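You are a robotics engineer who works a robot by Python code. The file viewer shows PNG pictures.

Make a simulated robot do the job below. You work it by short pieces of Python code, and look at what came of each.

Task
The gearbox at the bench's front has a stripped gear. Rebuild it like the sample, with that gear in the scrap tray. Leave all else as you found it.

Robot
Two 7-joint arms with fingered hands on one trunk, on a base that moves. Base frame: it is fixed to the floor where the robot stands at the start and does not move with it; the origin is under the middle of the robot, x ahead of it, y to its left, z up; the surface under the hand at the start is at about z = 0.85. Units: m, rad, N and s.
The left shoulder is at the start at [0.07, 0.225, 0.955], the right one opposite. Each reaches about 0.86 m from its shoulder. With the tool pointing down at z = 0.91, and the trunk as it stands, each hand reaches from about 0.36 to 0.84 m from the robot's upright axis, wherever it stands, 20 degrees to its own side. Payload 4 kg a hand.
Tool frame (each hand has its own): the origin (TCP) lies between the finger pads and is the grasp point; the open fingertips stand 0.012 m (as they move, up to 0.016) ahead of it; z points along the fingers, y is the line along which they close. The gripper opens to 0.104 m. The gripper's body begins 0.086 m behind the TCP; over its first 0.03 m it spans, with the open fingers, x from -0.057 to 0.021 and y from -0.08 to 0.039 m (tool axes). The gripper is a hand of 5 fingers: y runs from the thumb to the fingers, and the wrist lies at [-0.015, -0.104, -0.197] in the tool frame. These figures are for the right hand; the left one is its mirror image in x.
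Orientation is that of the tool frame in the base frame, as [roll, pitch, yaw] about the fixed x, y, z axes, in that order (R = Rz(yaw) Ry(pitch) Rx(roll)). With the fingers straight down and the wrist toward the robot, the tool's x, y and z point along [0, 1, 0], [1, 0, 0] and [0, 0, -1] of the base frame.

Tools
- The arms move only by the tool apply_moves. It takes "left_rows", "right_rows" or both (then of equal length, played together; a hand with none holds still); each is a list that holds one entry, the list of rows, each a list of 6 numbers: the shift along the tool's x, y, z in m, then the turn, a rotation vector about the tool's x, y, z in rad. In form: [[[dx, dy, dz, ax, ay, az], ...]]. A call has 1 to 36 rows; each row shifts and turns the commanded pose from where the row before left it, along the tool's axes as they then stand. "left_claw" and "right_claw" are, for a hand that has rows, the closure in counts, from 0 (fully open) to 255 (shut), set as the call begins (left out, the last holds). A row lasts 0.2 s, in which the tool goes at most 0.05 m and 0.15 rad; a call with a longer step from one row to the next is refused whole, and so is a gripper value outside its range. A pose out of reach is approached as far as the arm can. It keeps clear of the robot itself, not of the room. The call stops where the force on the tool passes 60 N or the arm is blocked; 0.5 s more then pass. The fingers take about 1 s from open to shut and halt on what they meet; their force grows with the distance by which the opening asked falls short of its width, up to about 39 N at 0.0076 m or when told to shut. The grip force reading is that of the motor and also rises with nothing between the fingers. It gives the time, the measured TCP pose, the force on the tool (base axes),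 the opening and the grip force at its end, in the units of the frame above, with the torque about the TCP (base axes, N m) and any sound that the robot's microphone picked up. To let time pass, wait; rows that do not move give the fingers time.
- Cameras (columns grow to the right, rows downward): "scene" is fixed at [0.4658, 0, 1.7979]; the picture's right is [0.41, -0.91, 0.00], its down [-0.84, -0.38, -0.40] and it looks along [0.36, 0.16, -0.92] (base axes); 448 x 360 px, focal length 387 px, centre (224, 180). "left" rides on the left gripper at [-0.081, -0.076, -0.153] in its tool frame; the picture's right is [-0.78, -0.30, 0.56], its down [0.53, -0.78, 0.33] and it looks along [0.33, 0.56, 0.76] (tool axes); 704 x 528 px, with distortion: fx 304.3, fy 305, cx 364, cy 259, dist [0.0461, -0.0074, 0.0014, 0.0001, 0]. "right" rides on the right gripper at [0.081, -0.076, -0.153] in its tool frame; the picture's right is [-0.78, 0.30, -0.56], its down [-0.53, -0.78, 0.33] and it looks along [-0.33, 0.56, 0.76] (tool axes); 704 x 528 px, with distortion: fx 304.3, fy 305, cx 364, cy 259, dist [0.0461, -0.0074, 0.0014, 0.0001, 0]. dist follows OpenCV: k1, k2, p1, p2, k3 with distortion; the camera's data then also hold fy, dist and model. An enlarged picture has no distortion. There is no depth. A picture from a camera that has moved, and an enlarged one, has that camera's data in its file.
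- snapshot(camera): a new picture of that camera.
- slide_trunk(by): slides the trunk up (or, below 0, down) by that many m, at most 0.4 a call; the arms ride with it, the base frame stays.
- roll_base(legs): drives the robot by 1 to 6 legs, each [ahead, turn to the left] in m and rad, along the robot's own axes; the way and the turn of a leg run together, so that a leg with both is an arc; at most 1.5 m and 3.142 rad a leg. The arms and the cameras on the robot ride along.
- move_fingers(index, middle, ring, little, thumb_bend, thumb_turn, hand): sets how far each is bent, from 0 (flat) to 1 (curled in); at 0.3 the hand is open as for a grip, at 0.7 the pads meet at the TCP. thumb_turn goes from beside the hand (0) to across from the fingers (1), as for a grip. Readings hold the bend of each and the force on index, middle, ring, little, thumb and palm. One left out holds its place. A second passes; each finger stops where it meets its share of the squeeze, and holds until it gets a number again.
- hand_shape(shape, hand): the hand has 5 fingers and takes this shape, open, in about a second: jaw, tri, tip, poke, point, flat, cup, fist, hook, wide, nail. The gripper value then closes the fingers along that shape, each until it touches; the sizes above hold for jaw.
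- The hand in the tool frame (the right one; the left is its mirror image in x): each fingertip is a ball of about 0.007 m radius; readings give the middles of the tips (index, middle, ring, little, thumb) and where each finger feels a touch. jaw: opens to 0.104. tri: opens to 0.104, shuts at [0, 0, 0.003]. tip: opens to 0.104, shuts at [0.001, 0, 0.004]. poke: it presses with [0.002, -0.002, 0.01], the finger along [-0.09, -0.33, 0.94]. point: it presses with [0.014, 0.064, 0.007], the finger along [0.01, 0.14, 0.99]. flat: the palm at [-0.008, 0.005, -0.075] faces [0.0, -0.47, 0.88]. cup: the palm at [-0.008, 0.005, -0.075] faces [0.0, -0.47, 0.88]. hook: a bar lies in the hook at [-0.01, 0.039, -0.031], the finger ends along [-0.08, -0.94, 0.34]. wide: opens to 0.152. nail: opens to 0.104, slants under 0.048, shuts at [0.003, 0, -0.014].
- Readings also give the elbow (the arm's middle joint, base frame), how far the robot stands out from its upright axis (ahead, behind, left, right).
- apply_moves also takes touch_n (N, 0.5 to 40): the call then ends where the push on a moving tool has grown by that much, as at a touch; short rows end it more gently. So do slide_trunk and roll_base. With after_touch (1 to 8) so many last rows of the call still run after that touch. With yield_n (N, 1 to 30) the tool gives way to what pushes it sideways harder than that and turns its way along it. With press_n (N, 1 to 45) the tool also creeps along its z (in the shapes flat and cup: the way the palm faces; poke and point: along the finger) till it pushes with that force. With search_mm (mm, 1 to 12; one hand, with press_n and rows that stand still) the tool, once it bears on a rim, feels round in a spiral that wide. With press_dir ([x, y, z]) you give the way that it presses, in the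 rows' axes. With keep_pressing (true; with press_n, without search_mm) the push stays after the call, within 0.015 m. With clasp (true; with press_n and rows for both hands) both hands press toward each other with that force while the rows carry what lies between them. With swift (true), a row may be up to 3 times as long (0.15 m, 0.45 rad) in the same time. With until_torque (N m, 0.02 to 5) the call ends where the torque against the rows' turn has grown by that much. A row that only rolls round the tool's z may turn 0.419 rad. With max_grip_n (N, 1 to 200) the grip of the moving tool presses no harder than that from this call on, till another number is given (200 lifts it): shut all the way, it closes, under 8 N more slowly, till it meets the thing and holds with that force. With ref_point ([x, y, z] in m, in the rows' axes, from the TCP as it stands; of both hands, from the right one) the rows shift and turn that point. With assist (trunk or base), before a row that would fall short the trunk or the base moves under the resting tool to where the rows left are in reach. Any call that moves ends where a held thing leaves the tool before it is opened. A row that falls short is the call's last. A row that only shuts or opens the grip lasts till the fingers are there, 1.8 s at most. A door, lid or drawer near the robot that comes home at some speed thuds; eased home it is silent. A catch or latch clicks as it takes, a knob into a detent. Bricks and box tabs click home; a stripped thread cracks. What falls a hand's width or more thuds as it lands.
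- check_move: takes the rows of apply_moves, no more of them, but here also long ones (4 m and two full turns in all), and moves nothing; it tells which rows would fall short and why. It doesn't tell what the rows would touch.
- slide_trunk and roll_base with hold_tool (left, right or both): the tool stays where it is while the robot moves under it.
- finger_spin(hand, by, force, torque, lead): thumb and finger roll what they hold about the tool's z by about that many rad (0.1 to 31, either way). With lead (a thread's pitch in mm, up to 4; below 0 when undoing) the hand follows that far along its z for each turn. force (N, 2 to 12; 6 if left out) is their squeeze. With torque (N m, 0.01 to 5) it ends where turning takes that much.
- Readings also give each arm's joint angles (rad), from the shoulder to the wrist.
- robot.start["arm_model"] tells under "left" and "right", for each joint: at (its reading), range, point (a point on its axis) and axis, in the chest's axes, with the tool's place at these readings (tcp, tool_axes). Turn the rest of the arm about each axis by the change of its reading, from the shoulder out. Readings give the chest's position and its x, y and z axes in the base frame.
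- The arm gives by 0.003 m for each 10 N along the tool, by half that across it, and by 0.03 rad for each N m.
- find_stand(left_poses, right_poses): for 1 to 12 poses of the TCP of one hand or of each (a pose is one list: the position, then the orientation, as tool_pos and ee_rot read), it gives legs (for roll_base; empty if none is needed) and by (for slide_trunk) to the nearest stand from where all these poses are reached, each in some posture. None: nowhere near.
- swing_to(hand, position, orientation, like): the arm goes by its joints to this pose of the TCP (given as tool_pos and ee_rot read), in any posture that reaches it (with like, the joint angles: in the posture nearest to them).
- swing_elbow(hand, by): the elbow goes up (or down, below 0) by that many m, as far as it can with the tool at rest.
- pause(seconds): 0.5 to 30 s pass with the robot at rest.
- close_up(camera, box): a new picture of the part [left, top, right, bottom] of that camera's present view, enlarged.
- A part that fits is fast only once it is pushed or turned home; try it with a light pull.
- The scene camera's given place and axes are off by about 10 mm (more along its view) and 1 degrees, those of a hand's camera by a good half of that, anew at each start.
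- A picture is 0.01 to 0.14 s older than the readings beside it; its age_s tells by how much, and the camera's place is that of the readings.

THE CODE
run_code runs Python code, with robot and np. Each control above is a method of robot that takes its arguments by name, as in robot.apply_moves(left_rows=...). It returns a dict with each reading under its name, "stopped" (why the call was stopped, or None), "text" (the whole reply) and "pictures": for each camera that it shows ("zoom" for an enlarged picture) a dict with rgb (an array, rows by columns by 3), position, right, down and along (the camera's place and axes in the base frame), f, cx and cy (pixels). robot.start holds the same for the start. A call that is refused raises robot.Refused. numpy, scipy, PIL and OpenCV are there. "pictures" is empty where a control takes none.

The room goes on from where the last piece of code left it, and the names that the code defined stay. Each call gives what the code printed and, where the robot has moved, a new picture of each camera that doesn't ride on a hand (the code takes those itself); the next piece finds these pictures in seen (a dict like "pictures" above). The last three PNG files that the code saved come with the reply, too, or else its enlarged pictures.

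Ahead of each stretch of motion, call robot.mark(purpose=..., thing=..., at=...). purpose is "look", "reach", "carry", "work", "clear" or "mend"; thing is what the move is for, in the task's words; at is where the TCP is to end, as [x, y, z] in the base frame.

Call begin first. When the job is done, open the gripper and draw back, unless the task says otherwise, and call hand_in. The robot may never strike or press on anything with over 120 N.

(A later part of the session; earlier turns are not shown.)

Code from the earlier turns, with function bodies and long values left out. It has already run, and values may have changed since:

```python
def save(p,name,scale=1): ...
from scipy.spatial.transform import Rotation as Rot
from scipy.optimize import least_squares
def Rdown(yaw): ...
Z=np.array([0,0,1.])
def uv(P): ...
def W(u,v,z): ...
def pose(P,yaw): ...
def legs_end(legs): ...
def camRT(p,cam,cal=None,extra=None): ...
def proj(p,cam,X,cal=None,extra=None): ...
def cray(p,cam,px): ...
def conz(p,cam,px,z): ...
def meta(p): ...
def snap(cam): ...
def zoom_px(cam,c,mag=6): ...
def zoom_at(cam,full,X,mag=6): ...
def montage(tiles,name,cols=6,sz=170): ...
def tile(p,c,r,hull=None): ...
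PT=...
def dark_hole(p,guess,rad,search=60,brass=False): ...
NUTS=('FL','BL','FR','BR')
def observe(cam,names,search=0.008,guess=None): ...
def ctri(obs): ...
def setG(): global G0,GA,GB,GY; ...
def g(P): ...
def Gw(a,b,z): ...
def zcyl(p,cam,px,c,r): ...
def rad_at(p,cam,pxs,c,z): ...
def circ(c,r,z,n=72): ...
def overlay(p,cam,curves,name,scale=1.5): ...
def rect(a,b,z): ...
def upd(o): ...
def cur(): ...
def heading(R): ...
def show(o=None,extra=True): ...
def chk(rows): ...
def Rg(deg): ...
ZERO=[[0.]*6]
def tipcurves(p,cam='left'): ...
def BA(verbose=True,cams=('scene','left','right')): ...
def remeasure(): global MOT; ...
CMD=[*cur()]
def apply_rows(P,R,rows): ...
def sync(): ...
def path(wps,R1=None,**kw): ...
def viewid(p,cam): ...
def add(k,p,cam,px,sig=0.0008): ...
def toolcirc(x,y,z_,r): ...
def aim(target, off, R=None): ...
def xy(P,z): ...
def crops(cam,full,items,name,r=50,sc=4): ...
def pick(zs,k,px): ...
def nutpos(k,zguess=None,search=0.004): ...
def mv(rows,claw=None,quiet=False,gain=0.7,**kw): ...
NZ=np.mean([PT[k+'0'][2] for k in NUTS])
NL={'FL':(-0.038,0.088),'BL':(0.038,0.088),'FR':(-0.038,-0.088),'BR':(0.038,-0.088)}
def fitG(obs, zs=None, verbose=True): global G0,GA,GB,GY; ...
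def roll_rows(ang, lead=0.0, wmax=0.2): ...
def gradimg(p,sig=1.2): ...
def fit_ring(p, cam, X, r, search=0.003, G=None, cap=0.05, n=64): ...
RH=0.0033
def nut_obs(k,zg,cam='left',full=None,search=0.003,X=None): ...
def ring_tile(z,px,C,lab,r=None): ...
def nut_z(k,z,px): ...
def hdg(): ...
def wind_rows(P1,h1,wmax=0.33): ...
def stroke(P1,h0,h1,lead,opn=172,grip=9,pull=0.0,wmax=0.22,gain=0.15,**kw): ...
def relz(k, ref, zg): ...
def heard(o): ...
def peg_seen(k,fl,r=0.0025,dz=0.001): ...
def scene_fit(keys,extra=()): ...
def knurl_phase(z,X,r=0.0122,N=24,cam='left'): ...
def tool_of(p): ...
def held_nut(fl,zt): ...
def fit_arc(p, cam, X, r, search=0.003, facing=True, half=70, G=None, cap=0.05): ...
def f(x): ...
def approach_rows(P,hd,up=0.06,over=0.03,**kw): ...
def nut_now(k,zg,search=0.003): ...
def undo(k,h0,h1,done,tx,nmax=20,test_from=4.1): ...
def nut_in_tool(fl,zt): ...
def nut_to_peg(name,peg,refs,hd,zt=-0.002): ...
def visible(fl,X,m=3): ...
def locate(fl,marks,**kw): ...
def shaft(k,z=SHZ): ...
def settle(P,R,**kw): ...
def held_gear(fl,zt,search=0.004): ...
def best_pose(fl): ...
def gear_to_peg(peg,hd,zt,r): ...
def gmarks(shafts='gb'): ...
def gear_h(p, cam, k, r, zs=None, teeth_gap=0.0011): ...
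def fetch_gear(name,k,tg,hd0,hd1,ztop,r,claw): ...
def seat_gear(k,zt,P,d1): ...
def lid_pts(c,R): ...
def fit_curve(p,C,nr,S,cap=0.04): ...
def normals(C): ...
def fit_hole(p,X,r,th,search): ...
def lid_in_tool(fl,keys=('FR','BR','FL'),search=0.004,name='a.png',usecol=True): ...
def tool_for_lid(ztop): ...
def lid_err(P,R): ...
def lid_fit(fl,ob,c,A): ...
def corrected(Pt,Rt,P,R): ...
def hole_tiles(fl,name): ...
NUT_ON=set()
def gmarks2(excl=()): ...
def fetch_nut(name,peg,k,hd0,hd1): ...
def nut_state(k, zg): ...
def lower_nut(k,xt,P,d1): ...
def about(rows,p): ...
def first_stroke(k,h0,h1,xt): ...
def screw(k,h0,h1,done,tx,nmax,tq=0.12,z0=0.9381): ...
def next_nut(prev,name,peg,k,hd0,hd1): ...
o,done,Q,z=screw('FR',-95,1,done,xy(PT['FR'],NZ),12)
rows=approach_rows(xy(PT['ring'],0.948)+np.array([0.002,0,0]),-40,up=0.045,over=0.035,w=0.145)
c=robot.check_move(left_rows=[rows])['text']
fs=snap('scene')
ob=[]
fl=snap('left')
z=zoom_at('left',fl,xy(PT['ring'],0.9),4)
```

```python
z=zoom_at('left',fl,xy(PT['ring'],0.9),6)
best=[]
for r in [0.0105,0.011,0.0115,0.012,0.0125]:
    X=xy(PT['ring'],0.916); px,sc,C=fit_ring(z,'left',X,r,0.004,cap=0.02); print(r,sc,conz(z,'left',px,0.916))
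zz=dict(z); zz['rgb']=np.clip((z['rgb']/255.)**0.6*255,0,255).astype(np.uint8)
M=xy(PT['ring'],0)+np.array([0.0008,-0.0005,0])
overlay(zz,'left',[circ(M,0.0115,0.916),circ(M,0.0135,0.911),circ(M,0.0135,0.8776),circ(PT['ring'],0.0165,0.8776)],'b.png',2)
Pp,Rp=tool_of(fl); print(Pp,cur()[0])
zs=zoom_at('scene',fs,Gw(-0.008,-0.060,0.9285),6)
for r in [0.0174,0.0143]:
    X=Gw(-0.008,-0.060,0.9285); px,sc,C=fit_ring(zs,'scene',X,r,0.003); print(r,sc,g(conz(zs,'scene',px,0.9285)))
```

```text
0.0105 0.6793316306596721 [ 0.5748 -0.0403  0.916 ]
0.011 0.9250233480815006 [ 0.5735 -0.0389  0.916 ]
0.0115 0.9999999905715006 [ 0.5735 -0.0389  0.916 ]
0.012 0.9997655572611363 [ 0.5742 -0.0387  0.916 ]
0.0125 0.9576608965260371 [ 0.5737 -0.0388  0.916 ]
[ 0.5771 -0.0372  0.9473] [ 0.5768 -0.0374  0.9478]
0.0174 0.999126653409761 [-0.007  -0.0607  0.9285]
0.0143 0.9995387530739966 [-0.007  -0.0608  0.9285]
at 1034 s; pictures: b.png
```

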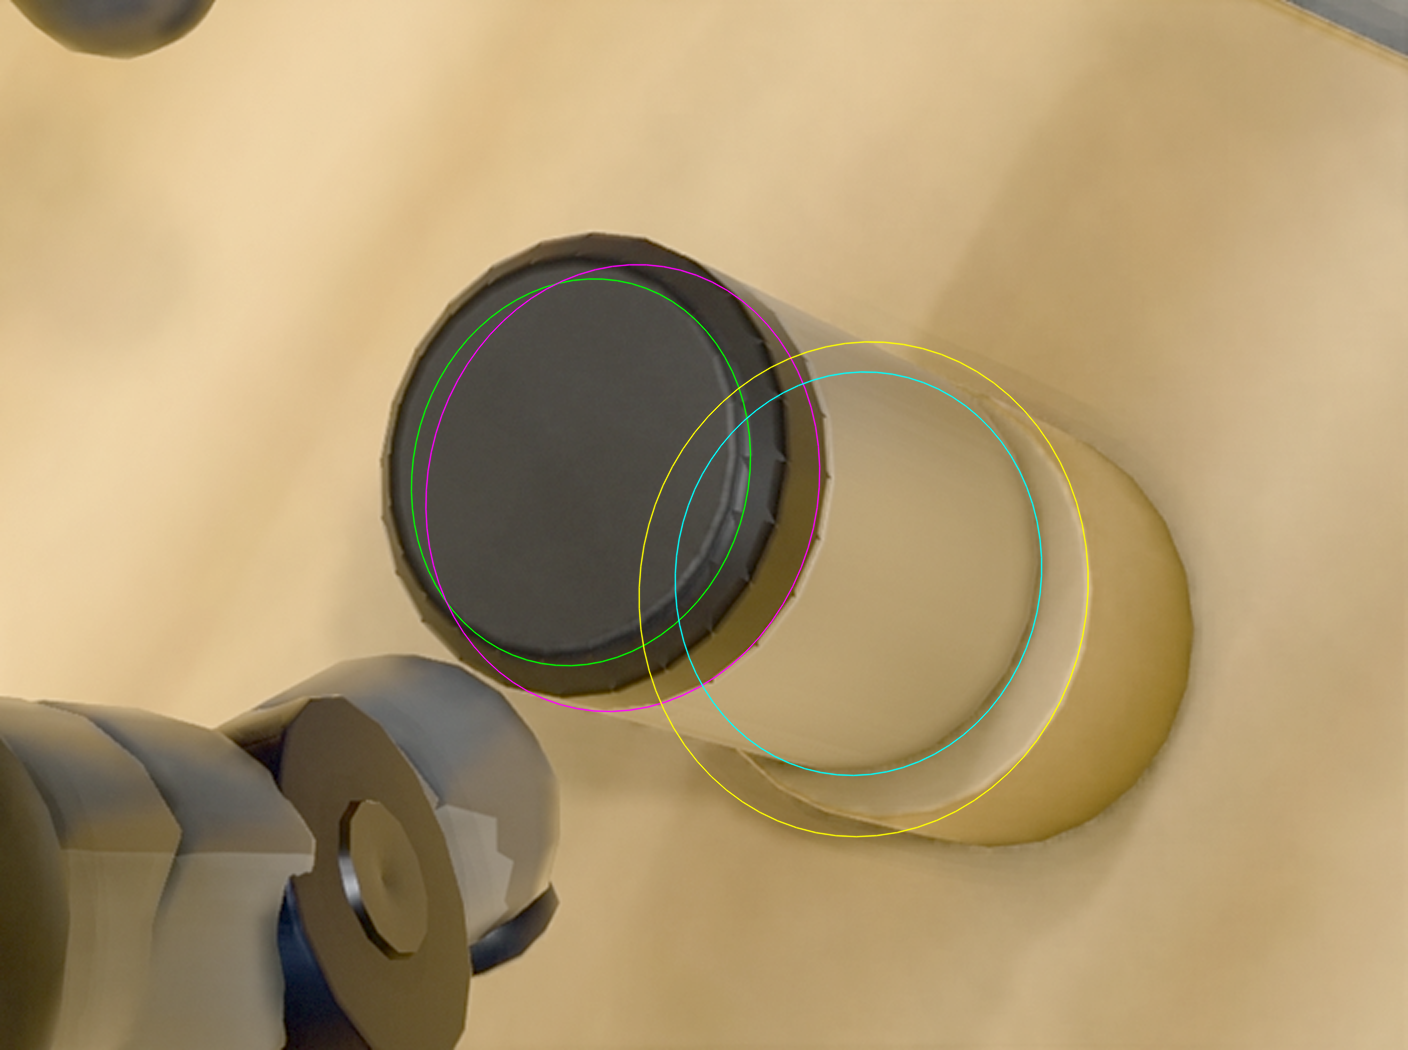

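```python
MX=np.array([0.5730,-0.0391,0.9168]); CL=np.array([-0.007,-0.0607])
robot.mark(purpose='reach',thing='motor',at=xy(MX,0.907).tolist())
o=upd(robot.hand_shape(shape='tri',hand='left'))
HM=-43
tg=xy(MX,0.907)-Rg(HM)@np.array([0.0015,-0.001,0])
mv(path([xy(tg,0.93),tg],Rg(HM),v=0.015,acc=0.006,blend=0.01),claw=125,gain=0.5)
fl=snap('left'); z=zoom_at('left',fl,xy(MX,0.905),4); Pb,Rb_=best_pose(fl)
X=MX; px,sc,C=fit_ring(z,'left',X,0.0113,0.003,cap=0.02); Xm=conz(z,'left',px,0.9168); Pp,Rp=tool_of(fl); print(sc,Xm,'in tool',Rp.T@(Xm-Pp))
overlay(z,'left',[circ(Xm,0.0113,0.9168),circ(Xm,0.0137,0.913),circ(Xm,0.0137,0.8776)],'b.png',1.5)
```

```text
t=1036.3 stopped=None P=[ 0.575  -0.0393  0.9072] g=[-0.3468 -0.0925  0.9072] head_g=-43.2 tilt=[0.002 0.003] F=[0.0, -0.6, 0.5] T=[0.03, 0.04, 0.01] gap=0.0522 grip=0.1 ff=[0.0, 0.0, 0.1, 0.0, 0.1, 0.0]
   tips [[-0.0093, 0.0328, 0.0039], [0.0087, 0.0339, 0.0043], [0.0249, -0.0069, -0.0561], [0.0363, -0.008, -0.0621], [0.0003, -0.0327, 0.0026]] q [1.002, 0.583, -1.515, 2.197, 0.396, -1.545, 1.433] elbow [0.5231, 0.3148, 1.0951]
   > left joints allow a turn about the tool's z of: [4.363, -1.396]
   err mm [1.5 1.5 0.2] mrad [4. 1. 3.]
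0.9903289543190623 [ 0.574  -0.0378  0.9168] in tool [-0.0004 -0.0005 -0.0091]
at 1036 s; pictures: scene, b.png
```

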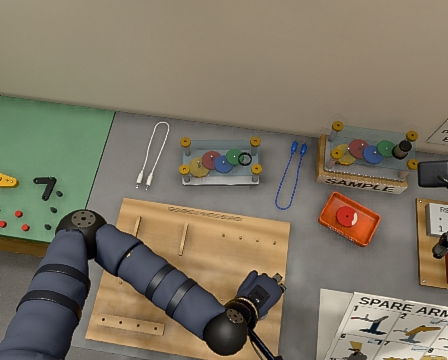

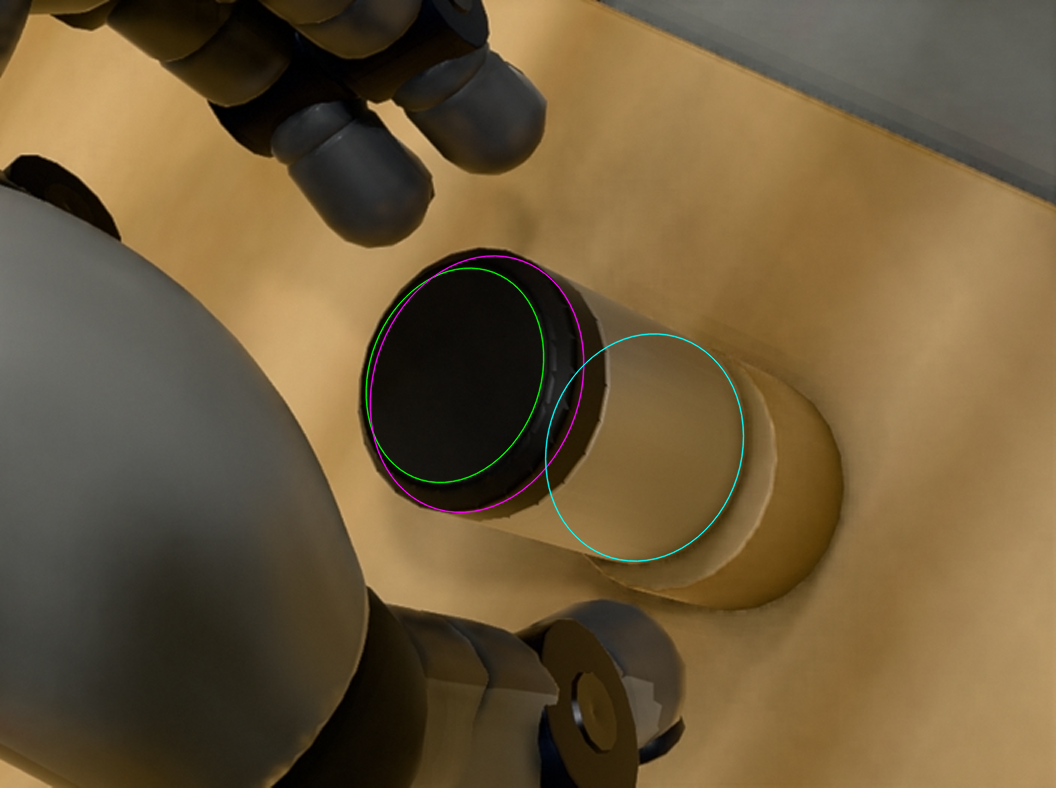

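```python
o=mv(ZERO*3,claw=255,max_grip_n=18,gain=0)
assert 0.018<o['left_finger_gap']<0.032
fl=snap('left'); Pb,Rb_=best_pose(fl); ZB=Pb[2]-0.8776; print('base below tcp',ZB)
COLC=Gw(*CL,0.9285)
robot.mark(purpose='carry',thing='motor',at=xy(COLC,0.951).tolist())
o=mv(path([CMD[0]+Z*0.028],v=0.008,acc=0.004),touch_n=6,gain=0.3,quiet=True); show(o); assert not o['stopped']
hov=xy(COLC,0.987); d=hov-CMD[0]; d[2]=0; d/=np.linalg.norm(d)
rows=path([xy(CMD[0],0.975)+d*0.02,hov+Z*0.025-d*0.06,hov+Z*0.015-d*0.005,hov],Rg(-8),blend=0.025,v=0.04,w=0.145,rspan=(0.03,0.9)); c=robot.check_move(left_rows=[rows])['text']; assert 'every row' in c,c
mv(rows,gain=0.5)
fl=snap('left'); z=zoom_at('left',fl,xy(COLC,0.95),4)
overlay(z,'left',[toolcirc(0,-0.001,-0.0095,0.0113),toolcirc(0,-0.001,ZB,0.0137),toolcirc(0,-0.001,ZB+0.017,0.0065),circ(COLC,0.0174,0.9285),circ(COLC,0.0143,0.9285)],'b.png',2)
```

```text
t=1038.4 stopped=None P=[ 0.5751 -0.0394  0.9076] g=[-0.3468 -0.0927  0.9076] head_g=-43.2 tilt=[0.001 0.001] F=[-0.1, -0.4, 1.0] T=[-0.03, -0.01, 0.04] gap=0.0192 grip=12.5 ff=[7.1, 5.7, 0.0, 0.0, 12.1, 0.0]
   tips [[-0.0088, 0.0161, 0.004], [0.0076, 0.0148, 0.0043], [0.0252, -0.007, -0.0599], [0.0361, -0.008, -0.0659], [0.0002, -0.0205, 0.003]] q [1.002, 0.583, -1.515, 2.197, 0.396, -1.545, 1.433] elbow [0.5231, 0.3148, 1.0951]
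   > left_mean force: [-0.03, 0.03, 0.1]
   > left_touch: [[-0.0067, 0.0116, 0.0045], [0.0064, 0.0106, 0.0043], -, -, [-0.0009, -0.0154, 0.003]]
   > left joints allow a turn about the tool's z of: [4.363, -1.396]
   err mm [0.9 0.7 0.5] mrad [-0.  1.  1.]
base below tcp 0.03026470388348268
t=1040.1 stopped=None P=[ 0.5761 -0.0396  0.9359] g=[-0.3459 -0.0933  0.9359] head_g=-43.1 tilt=[0.001 0.001] F=[-0.1, -0.4, -0.5] T=[0.01, 0.01, -0.03] gap=0.0176 grip=18.2 ff=[10.4, 9.3, 0.0, 0.0, 17.3, 0.0]
   tips [[-0.0088, 0.0161, 0.004], [0.0076, 0.0148, 0.0043], [0.0249, -0.0053, -0.066], [0.0368, -0.0056, -0.0714], [0.0002, -0.0205, 0.003]] q [1.058, 0.578, -1.48, 2.238, 0.471, -1.599, 1.431] elbow [0.5314, 0.3128, 1.1101]
   > left_touch: [[-0.0064, 0.0125, 0.0035], [0.0062, 0.0107, 0.0057], -, -, [-0.0013, -0.0149, 0.0032]]
   > left joints allow a turn about the tool's z of: [4.363, -1.396]
t=1043.2 stopped=None P=[0.8703 0.1357 0.9874] g=[-0.0053 -0.0581  0.9874] head_g=-7.8 tilt=[-0.007 -0.003] F=[-0.6, 0.6, -0.9] T=[0.04, 0.01, 0.0] gap=0.0176 grip=17.5 ff=[11.9, 8.7, 0.1, 0.0, 17.1, 0.0]
   tips [[-0.008, 0.0155, 0.0045], [0.0092, 0.0141, 0.0041], [0.0249, -0.0053, -0.066], [0.0368, -0.0056, -0.0714], [-0.0005, -0.0196, 0.0023]] q [1.244, 0.667, -1.239, 1.381, 0.705, -1.37, 1.18] elbow [0.544, 0.3371, 1.1681]
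   > left_touch: [[-0.0062, 0.0122, 0.0039], [0.0055, 0.0099, 0.0046], -, -, [-0.0028, -0.015, 0.0026]]
   > left joints allow a turn about the tool's z of: [1.92, -1.396]
   err mm [0.5 3.  0.4] mrad [-1. -7. -3.]
at 1043 s; pictures: scene, b.png
```

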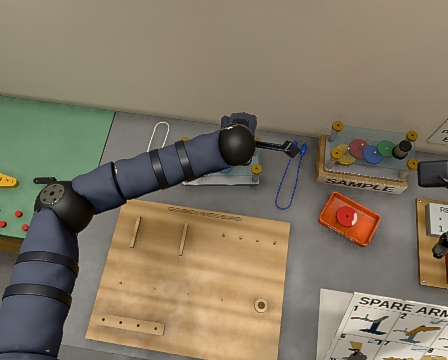

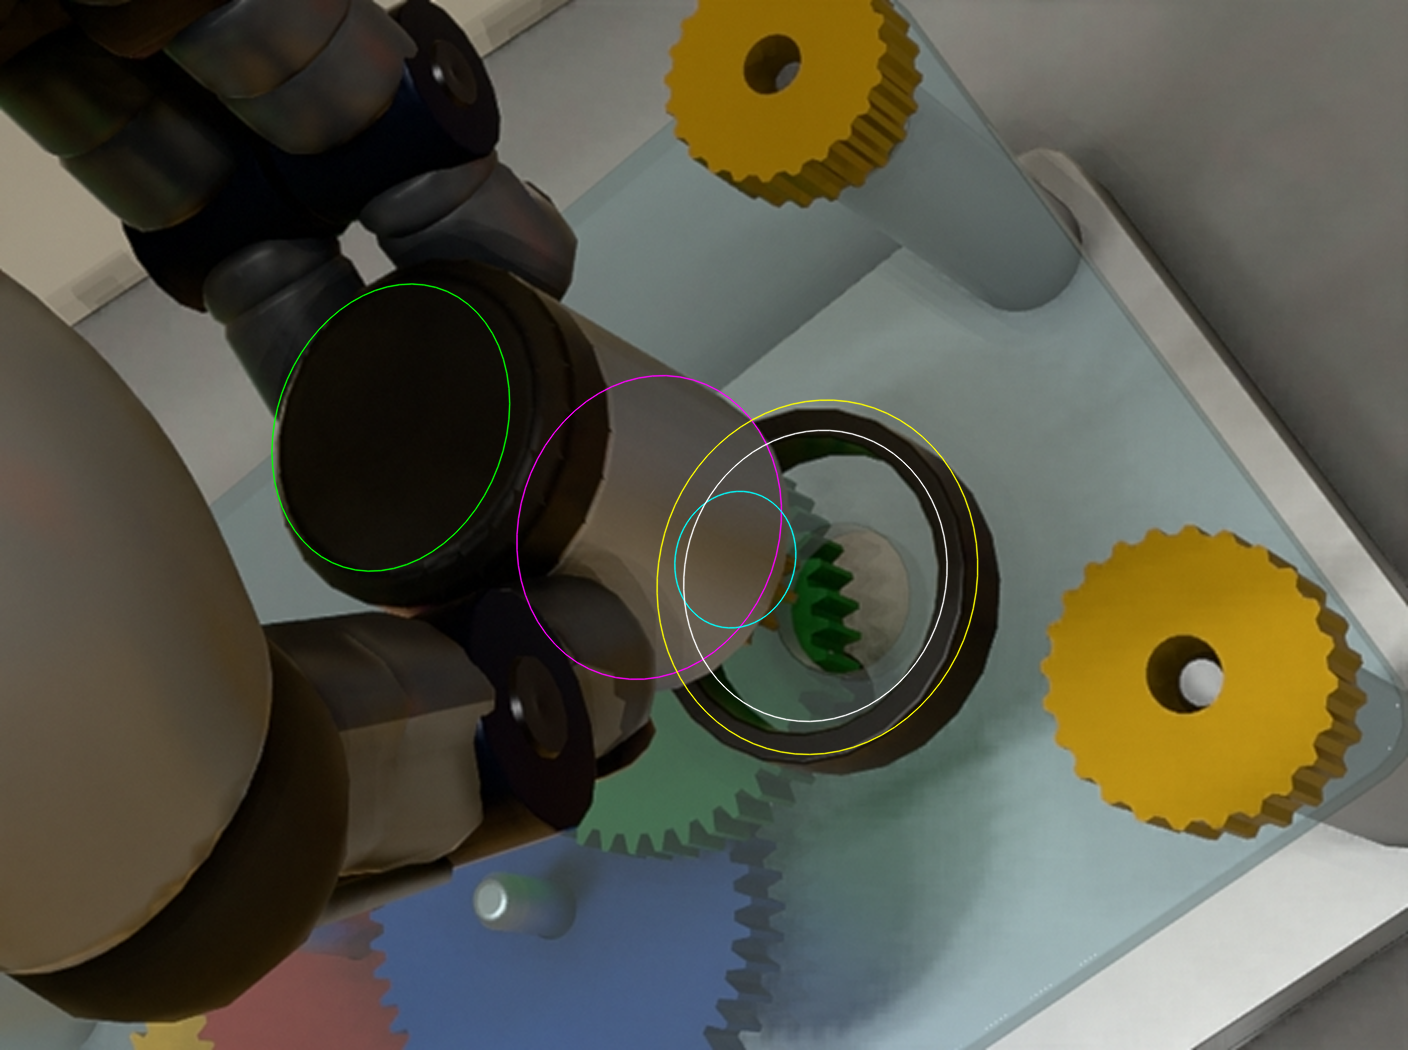

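```python
Pp,Rp=tool_of(fl)
z=zoom_at('left',fl,xy(COLC,0.955),6)
zz=dict(z); zz['rgb']=np.clip((z['rgb']/255.)**0.55*255,0,255).astype(np.uint8)
def tc(x,y,z_,r,n=80):
    t=np.linspace(0,2*np.pi,n); return Pp+(np.c_[x+r*np.cos(t),y+r*np.sin(t),np.full(n,z_)])@Rp.T
for r in [0.0174,0.0143]:
    px,sc,C=fit_ring(z,'left',COLC,r,0.003,cap=0.03); Xc=conz(z,'left',px,0.9285); print(r,sc,Xc,'in tool',Rp.T@(Xc-Pp))
P,R=locate(fl,gmarks2(),show_='c.png'); print('collar in tool by landmarks',R.T@(COLC-P))
overlay(zz,'left',[tc(0.0003,-0.0023,-0.0092,0.0108),tc(0.0003,-0.0023,-0.003,0.0139),tc(0.0003,-0.0023,ZB,0.0139),circ(Xc,0.0174,0.9285),circ(Xc,0.0143,0.9285)],'b.png',2)
```

```text
0.0174 0.8025879520689135 [0.8693 0.134  0.9285] in tool [-0.0023 -0.0008  0.0584]
0.0143 0.7246538888741302 [0.869  0.134  0.9285] in tool [-0.0022 -0.0011  0.0584]
  locate: pic [0.8693 0.1366 0.9869] read [0.8703 0.1357 0.9874] fit [0.8695 0.1356 0.9864] n 5 res [ 0.2  0.1 -1.   0.2 -0.   0.3 -0.1 -0.   1.1 -0.7]
collar in tool by landmarks [-0.0027 -0.0006  0.0579]
at 1043 s; pictures: c.png, b.png
```

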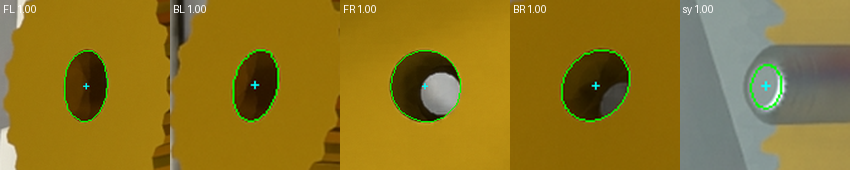

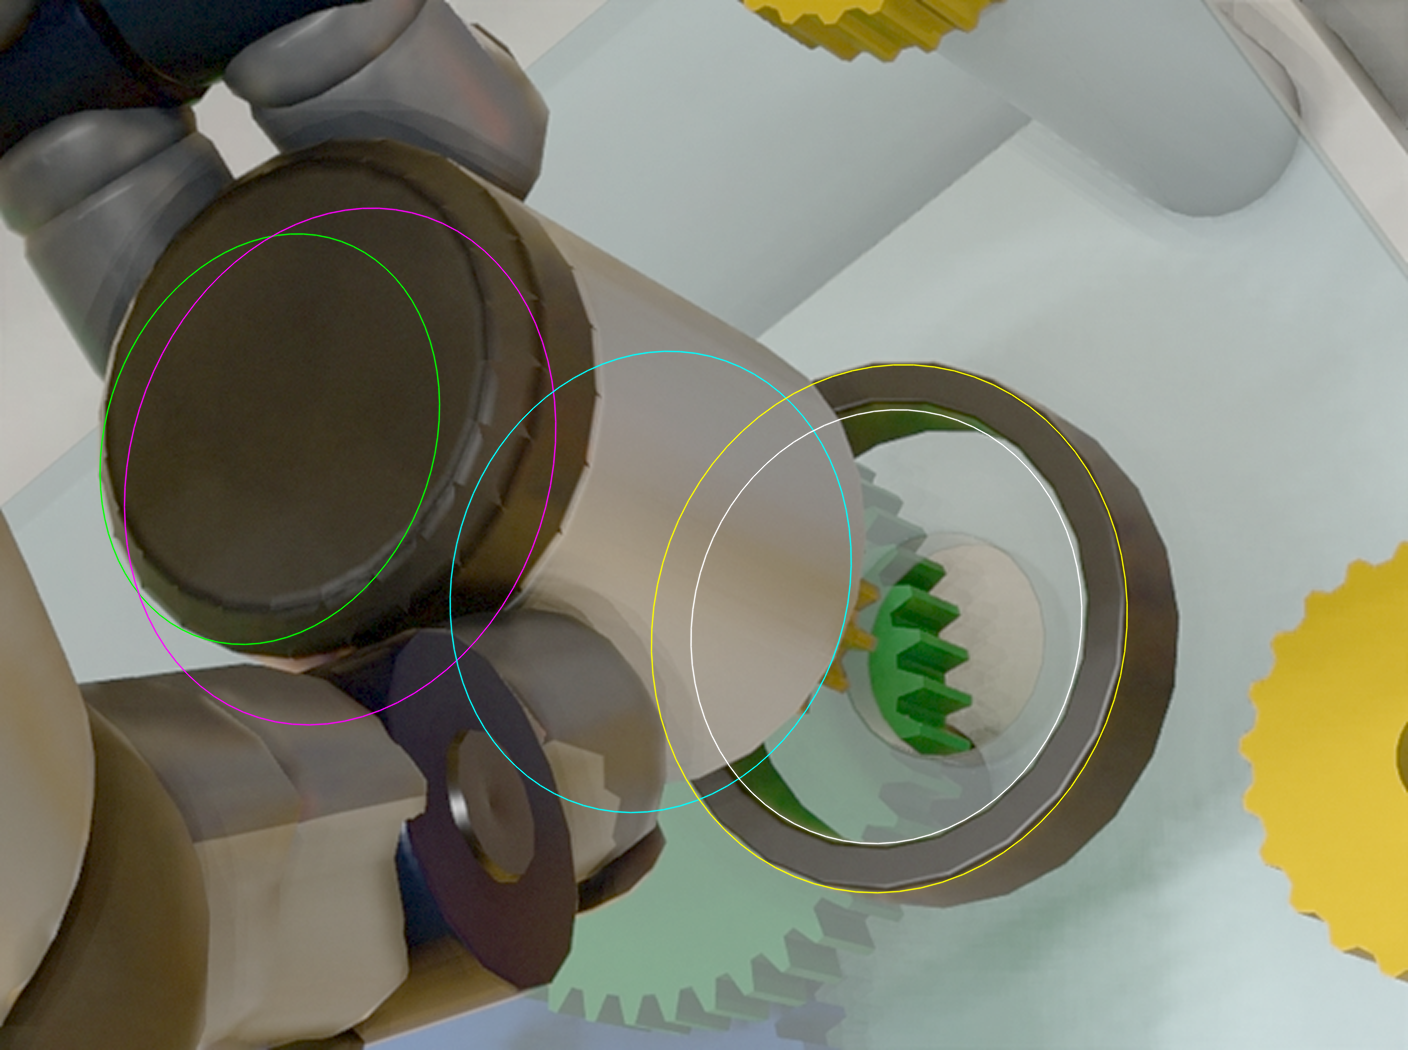

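```python
rim=np.array([(380,140),(330,141),(440,160),(545,232),(572,268),(594,327),(600,395),(588,464),(560,533),(522,594),(235,181),(180,232),(135,300),(105,380),(300,662)])/2.
base=np.array([(757,337),(800,372),(835,413),(856,460),(864,530),(858,595),(838,660),(805,710),(765,745),(700,778)])/2.
def mcirc(x,zl,r,n=240):
    t=np.linspace(0,2*np.pi,n); Rm=Rot.from_rotvec([x[3],x[4],0]).as_matrix()
    return Pp+(np.array([x[0],x[1],x[2]])+np.c_[r*np.cos(t),r*np.sin(t),np.full(n,zl)]@Rm.T)@Rp.T
def dist(C,pts):
    q=proj(z,'left',C); a=q[:-1]; b=q[1:]; out=[]
    for p_ in pts:
        u=np.clip(((p_-a)*(b-a)).sum(1)/((b-a)**2).sum(1),0,1); dd=np.linalg.norm(a+u[:,None]*(b-a)-p_,axis=1); i=dd.argmin(); cr=(b[i]-a[i])[0]*(p_-a[i])[1]-(b[i]-a[i])[1]*(p_-a[i])[0]; out.append(dd[i]*np.sign(cr))
    return np.array(out)
for ts in [0.002,0.02]:
    def f(x): return np.r_[dist(mcirc(x,-x[6],x[5]),rim),dist(mcirc(x,0,x[5]),base),(x[2]-ZB)/0.0006,x[3]/ts,x[4]/ts,(x[5]-0.0137)/0.0004,(x[6]-0.035)/0.002]
    s=least_squares(f,[0,0,ZB,0,0,0.0137,0.035],x_scale=[1e-3]*3+[0.02]*2+[1e-3]*2); print(ts,s.x,np.round(s.fun,1))
xm=s.x
overlay(zz,'left',[mcirc(xm,-xm[6],xm[5]),mcirc(xm,0,xm[5]),mcirc(xm,0.017,0.0065),mcirc(xm,-0.0392,0.011)],'b.png',2)
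```

```text
0.002 [-0.0002 -0.0001  0.03    0.0013  0.0274  0.0153  0.0332] [ 1.5 -1.6  7.2  2.3 -1.7 -4.8 -6.4 -6.1 -5.1 -5.2 -4.8 -5.3 -5.5 -5.7 18.4  8.1  7.2  3.7  1.6  1.  -0.8 -3.2 -3.2 -1.3  1.6 -0.4  0.7 13.7  4.  -0.9]
0.02 [-0.0008 -0.0008  0.0301 -0.0833  0.119   0.0139  0.0418] [ 0.8 -1.1  5.7  3.2  0.5 -1.  -1.7 -1.2 -1.3 -3.5 -1.6 -0.9 -0.9 -2.4  8.4 -2.7 -0.6 -0.9 -0.1  2.3  2.1 -0.2 -1.4 -1.4 -2.4 -0.3 -4.2  6.   0.5  3.4]
at 1043 s; pictures: b.png
```

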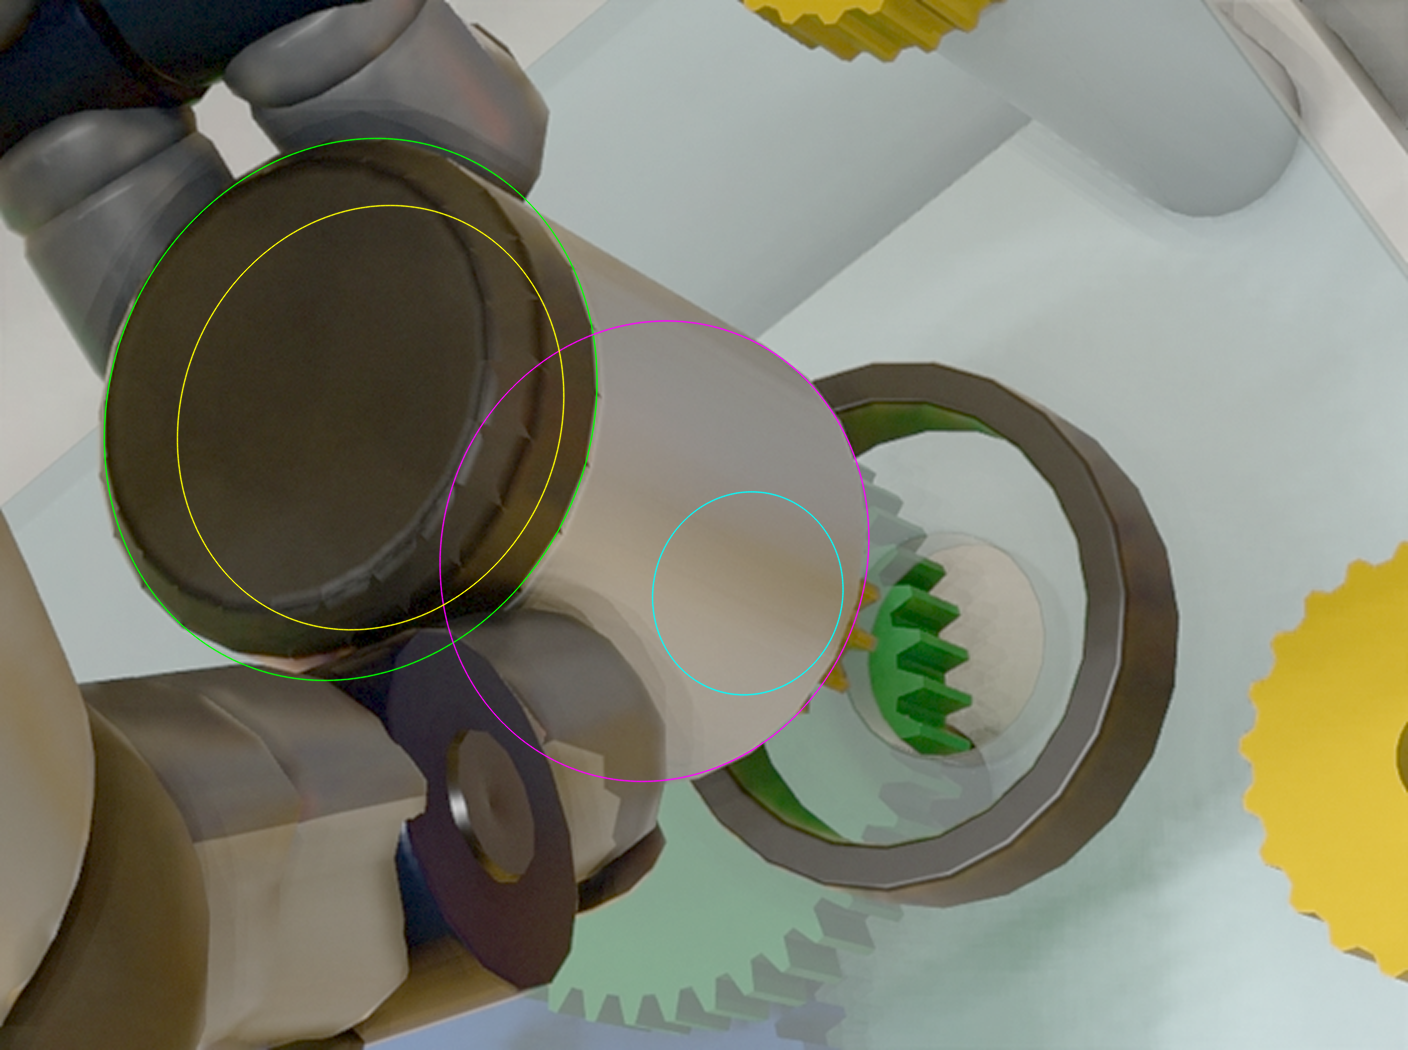

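```python
def f(x): return np.r_[dist(mcirc([x[0],x[1],ZB,0,0],0,x[2]),base),(x[2]-0.0137)/0.0005]
s=least_squares(f,[0,0,0.0137],x_scale=1e-3); print('base',s.x,np.round(s.fun,1)); xb=np.r_[s.x[:2],ZB]; Rc=s.x[2]
top=np.array([(400,186),(440,218),(470,265),(485,340),(478,410),(455,480),(415,545),(340,592),(250,605),(170,578),(125,510),(330,165)])/2.
def f(x): return np.r_[dist(mcirc([x[0],x[1],ZB-0.0392,0,0],0,x[2]),top)]
s=least_squares(f,[0,0,0.011],x_scale=1e-3); print('top',s.x,np.round(s.fun,1)); xtp=np.r_[s.x[:2],ZB-0.0392]; rt=s.x[2]
nr=np.array([(545,232),(572,268),(594,327),(600,395),(588,464),(560,533),(522,594)])/2.
def f(x): return np.r_[dist(mcirc([x[0],x[1],x[2],0,0],0,Rc),nr),(x[0]-xb[0])/0.001,(x[1]-xb[1])/0.001]
s=least_squares(f,[0,0,-0.002],x_scale=1e-3); print('rim',s.x,np.round(s.fun,1))
overlay(zz,'left',[tc(*xb,Rc),tc(*xtp,rt),tc(*s.x,Rc),tc(xb[0],xb[1],ZB+0.017,0.0065)],'b.png',2)
```

```text
base [-0.0011 -0.0012  0.0141] [-1.2  1.  -0.  -0.2  1.2  0.6 -1.2 -1.2  0.1  0.8  0.8]
top [-0.002  -0.0004  0.0118] [ 1.   0.3 -0.6 -0.2  0.3 -0.6 -2.5  1.4  3.  -1.5 -1.1 -0.1]
rim [-0.0016 -0.0002 -0.0007] [ 1.1 -0.3 -0.9 -0.9  0.2  1.1 -0.1 -0.6  1. ]
at 1043 s; pictures: b.png
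```

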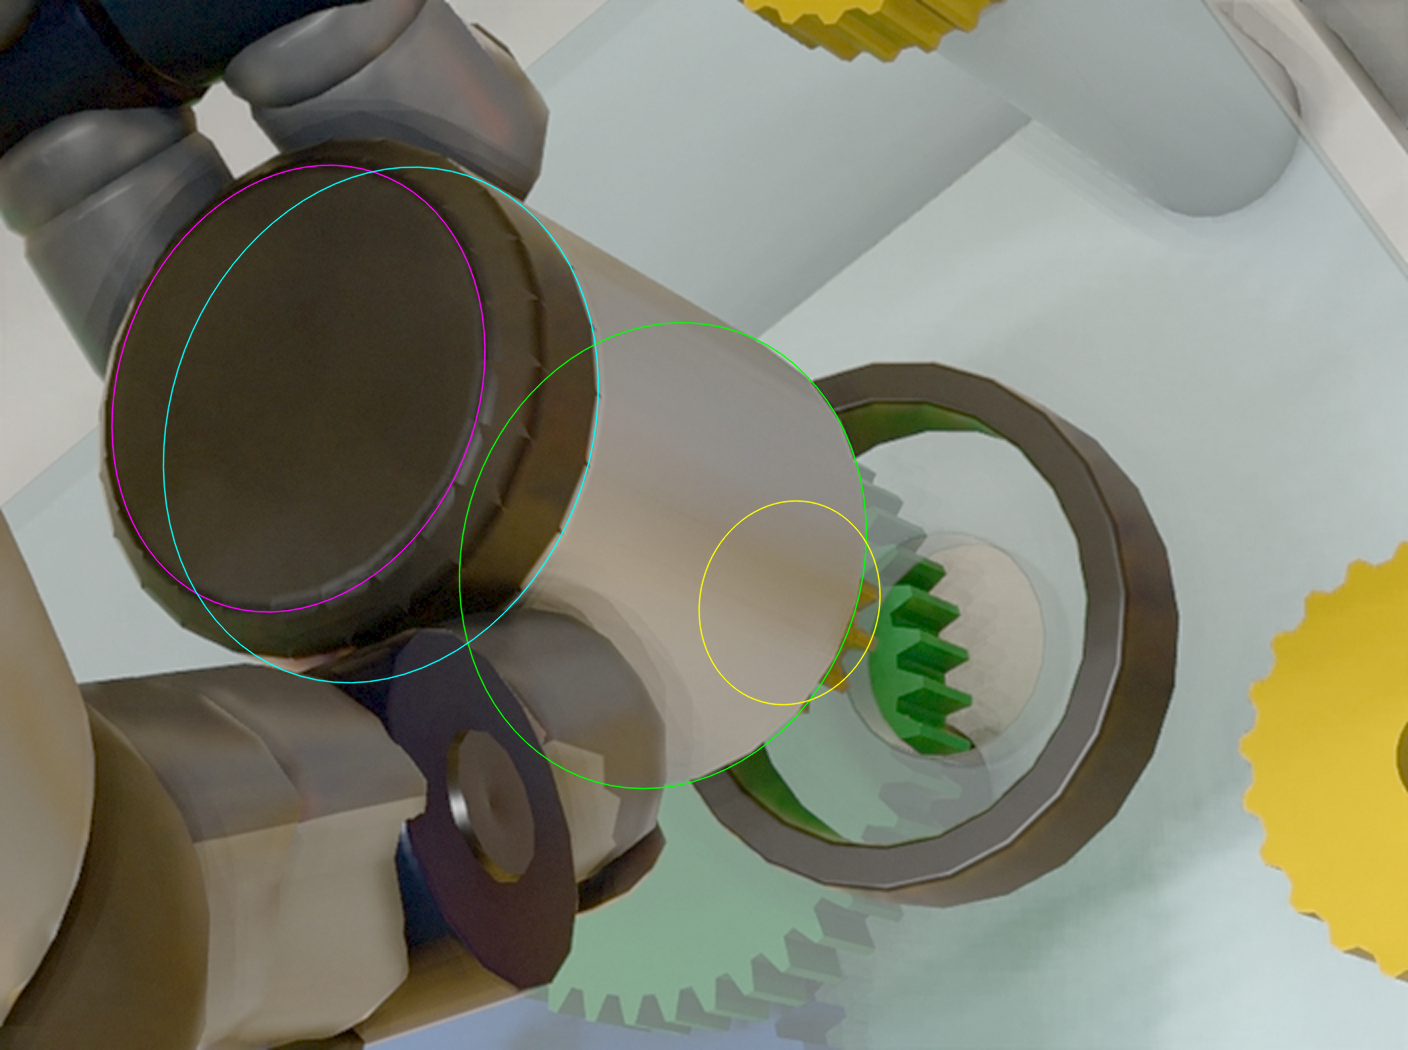

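```python
ax=(xb-xtp); ax/=np.linalg.norm(ax); aw=Rp@ax; print('axis world',aw)
rv=np.cross(aw,-Z)*0.7; dR=Rot.from_rotvec(rv).as_matrix(); print(rv)
Xcc=0.5*(Xc+ (Pp+Rp@(R.T@(COLC-P))))
newbase=Pp+dR@Rp@xb; dsh=(Xcc-newbase); print(dsh)
R1=dR@CMD[1]; dz=-dsh[2]-0.004
t0=CMD[0]+dsh*[1,1,0]
o=mv(path([t0-Z*0.01,t0-Z*dz],R1,v=0.006,acc=0.003,blend=0.004,rspan=(0,0.6)),touch_n=2.5,gain=0.3)
fl=snap('left'); Pp,Rp=tool_of(fl); z=zoom_at('left',fl,xy(COLC,0.94),6)
zz=dict(z); zz['rgb']=np.clip((z['rgb']/255.)**0.55*255,0,255).astype(np.uint8)
P,R=locate(fl,gmarks2()); ct=R.T@(COLC-P); print('collar in tool by landmarks',ct)
Xl=Pp+Rp@ct
px,sc,C=fit_arc(z,'left',Xl,0.0174,0.002,cap=0.03,half=85); Xc=conz(z,'left',px,Xl[2]); print(sc,'in tool',Rp.T@(Xc-Pp))
overlay(zz,'left',[tc(*xb,Rc),tc(*xtp,rt),circ(Xc,0.0174,Xc[2]),circ(Xc,0.0145,Xc[2])],'b.png',2)
```

```text
axis world [-0.0246  0.0161 -0.9996]
[-0.0113 -0.0172  0.    ]
[ 0.0003 -0.0009 -0.0279]
t=1044.7 stopped=None P=[0.868  0.1349 0.9631] g=[-0.0077 -0.0579  0.9631] head_g=-7.7 tilt=[-0.007 -0.015] F=[-0.3, -0.3, -1.2] T=[0.0, 0.01, 0.0] gap=0.0173 grip=18.2 ff=[10.3, 6.2, 0.0, 0.1, 16.6, 0.1]
   tips [[-0.0091, 0.0148, 0.0049], [0.008, 0.0133, 0.0043], [0.0249, -0.0053, -0.066], [0.0368, -0.0056, -0.0714], [-0.0005, -0.0196, 0.0023]] q [1.203, 0.665, -1.246, 1.379, 0.667, -1.328, 1.21] elbow [0.5419, 0.3387, 1.1571]
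   > left_touch: [[-0.0073, 0.0119, 0.0041], [0.0058, 0.0097, 0.0032], -, -, [-0.0008, -0.0154, 0.0027]]
   > left joints allow a turn about the tool's z of: [1.92, -1.396]
   err mm [-2.3  1.7 -0.2] mrad [ 1.  8. -4.]
  locate: pic [0.8684 0.1357 0.9634] read [0.868  0.1349 0.9631] fit [0.8687 0.1346 0.9632] n 5 res [-0.2  0.1 -1.3  0.5  0.1  0.1 -0.3  0.1  2.3 -1. ]
collar in tool by landmarks [-0.0019 -0.      0.0347]
0.9654875758877568 in tool [-0.0016 -0.0005  0.0347]
at 1045 s; pictures: scene, b.png
```

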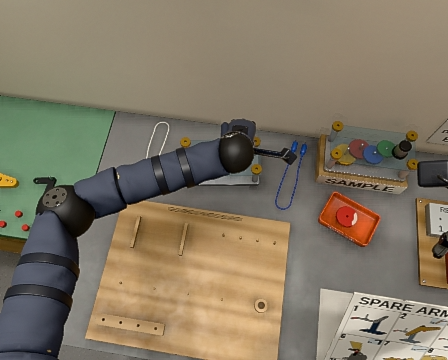

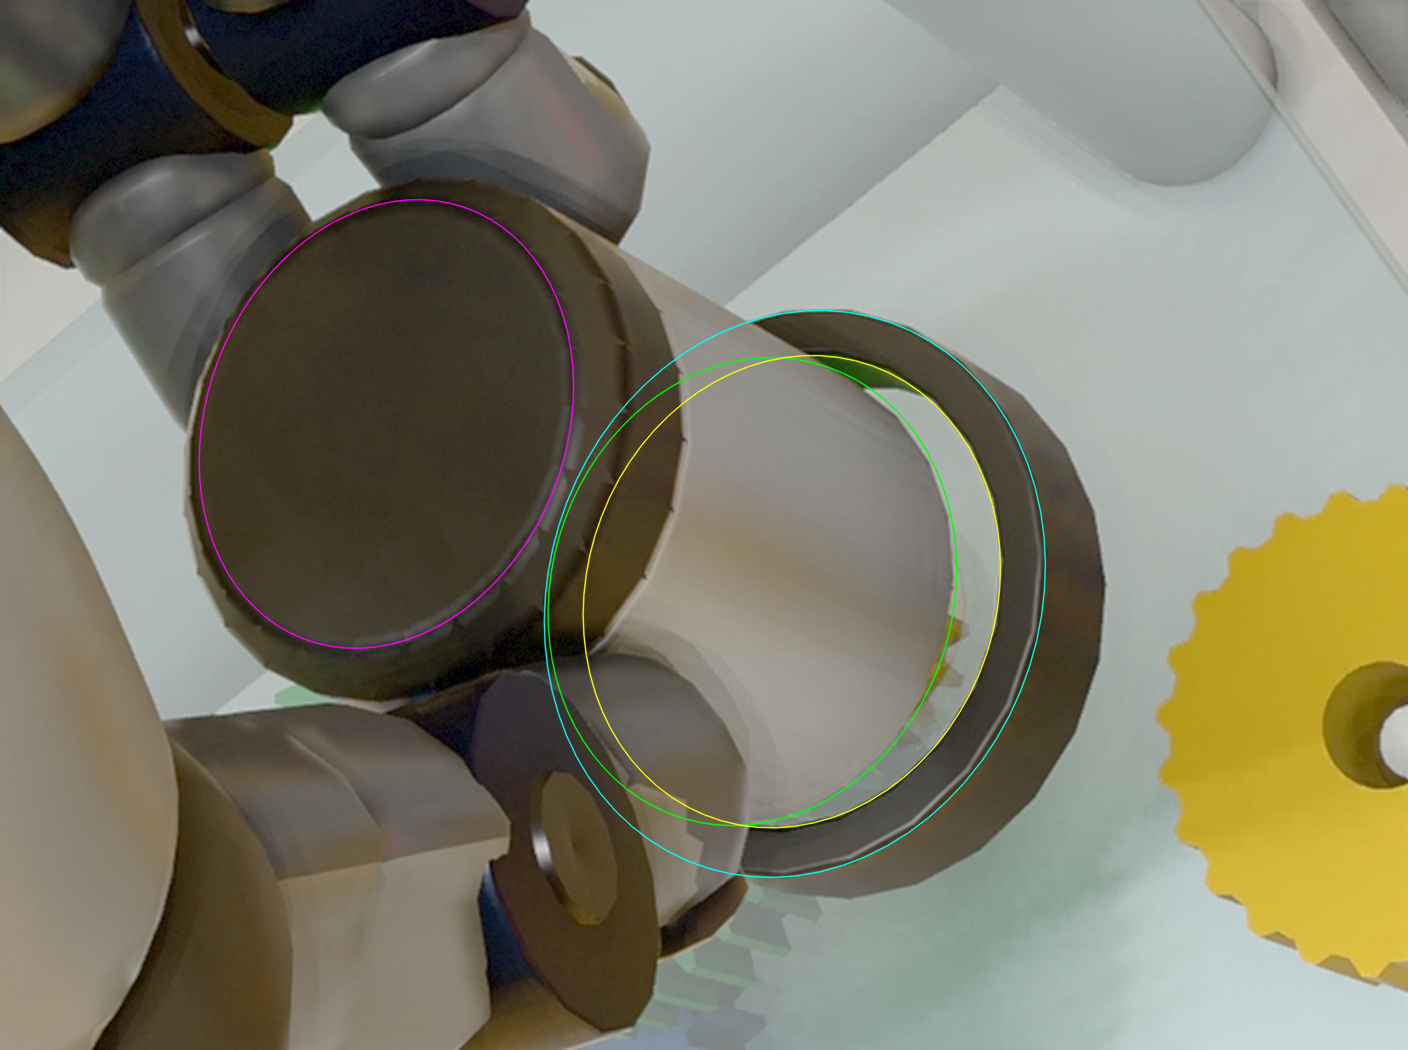

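```python
ctm=0.5*(ct+Rp.T@(Xc-Pp)); dsh=Rp@(ctm-xb); print(dsh)
t0=CMD[0]+dsh*[1,1,0]
o=mv(path([t0-Z*0.002,t0-Z*0.0135],v=0.0025,acc=0.002,blend=0.001)+ZERO*2,touch_n=4,gain=0.3); print(heard(o))
def motor_state(name='b.png'):
    global fl,z,Pp,Rp
    fl=snap('left'); Pp,Rp=tool_of(fl); z=zoom_at('left',fl,xy(COLC,0.942),6)
    zz=dict(z); zz['rgb']=np.clip((z['rgb']/255.)**0.55*255,0,255).astype(np.uint8)
    P,R=locate(fl,gmarks2()); ct=R.T@(COLC-P); Xl=Pp+Rp@ct
    Xt=Pp+Rp@xtp; px,sc,C=fit_ring(z,'left',Xt,rt,0.002,cap=0.015); o_,d_=cray(z,'left',px); o_=P+R@Rp.T@(o_-Pp); d_=R@Rp.T@d_
    tt=((COLC-o_)[:2]@d_[:2])/(d_[:2]@d_[:2]); Q=o_+tt*d_
    print('collar in tool',ct,'motor top z if on axis %.4f'%Q[2],'miss',np.round((Q-COLC)[:2]*1000,1),'sc %.2f'%sc,'top by hand',P+R@xtp)
    Xt=Pp+Rp@R.T@(Q-P)
    overlay(zz,'left',[circ(Xt,rt,Xt[2]),circ(Xl,0.0174,Xl[2]),circ(Xl,0.0145,Xl[2])],name,2)
motor_state()
```

```text
[ 0.0012 -0.0004 -0.0044]
t=1046.5 stopped=None P=[0.8691 0.1335 0.9514] g=[-0.0073 -0.0596  0.9514] head_g=-7.7 tilt=[-0.007 -0.015] F=[-0.2, 0.8, 1.5] T=[0.0, 0.01, 0.02] gap=0.0164 grip=18.8 ff=[10.4, 8.0, 0.1, 0.0, 17.0, 0.1]
   tips [[-0.0091, 0.0148, 0.0049], [0.0094, 0.0143, 0.0037], [0.0249, -0.0053, -0.066], [0.0368, -0.0056, -0.0714], [-0.0001, -0.0209, 0.0034]] q [1.194, 0.658, -1.271, 1.356, 0.66, -1.295, 1.223] elbow [0.5417, 0.3356, 1.1526]
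   > left_mean force: [-0.67, 0.72, 2.51]
   > left_touch: [[-0.0073, 0.0107, 0.0041], [0.0057, 0.0101, 0.0031], -, -, [0.0006, -0.0157, 0.0034]]
   > left joints allow a turn about the tool's z of: [1.745, -1.396]
   > heard: snap
   err mm [-1.7  0.1  1.7] mrad [ 1.  6. -3.]
['heard: snap']
  locate: pic [0.8698 0.1351 0.9514] read [0.8691 0.1335 0.9514] fit [0.8698 0.1339 0.9514] n 4 res [-1.1  0.2 -0.2  0.1 -0.2 -0.1  2.8 -0.3]
collar in tool [-0.001  -0.0008  0.0229] motor top z if on axis 0.9610 miss [-0.6  0.4] sc 1.00 top by hand [0.8698 0.1319 0.9604]
at 1047 s; pictures: scene, b.png
```

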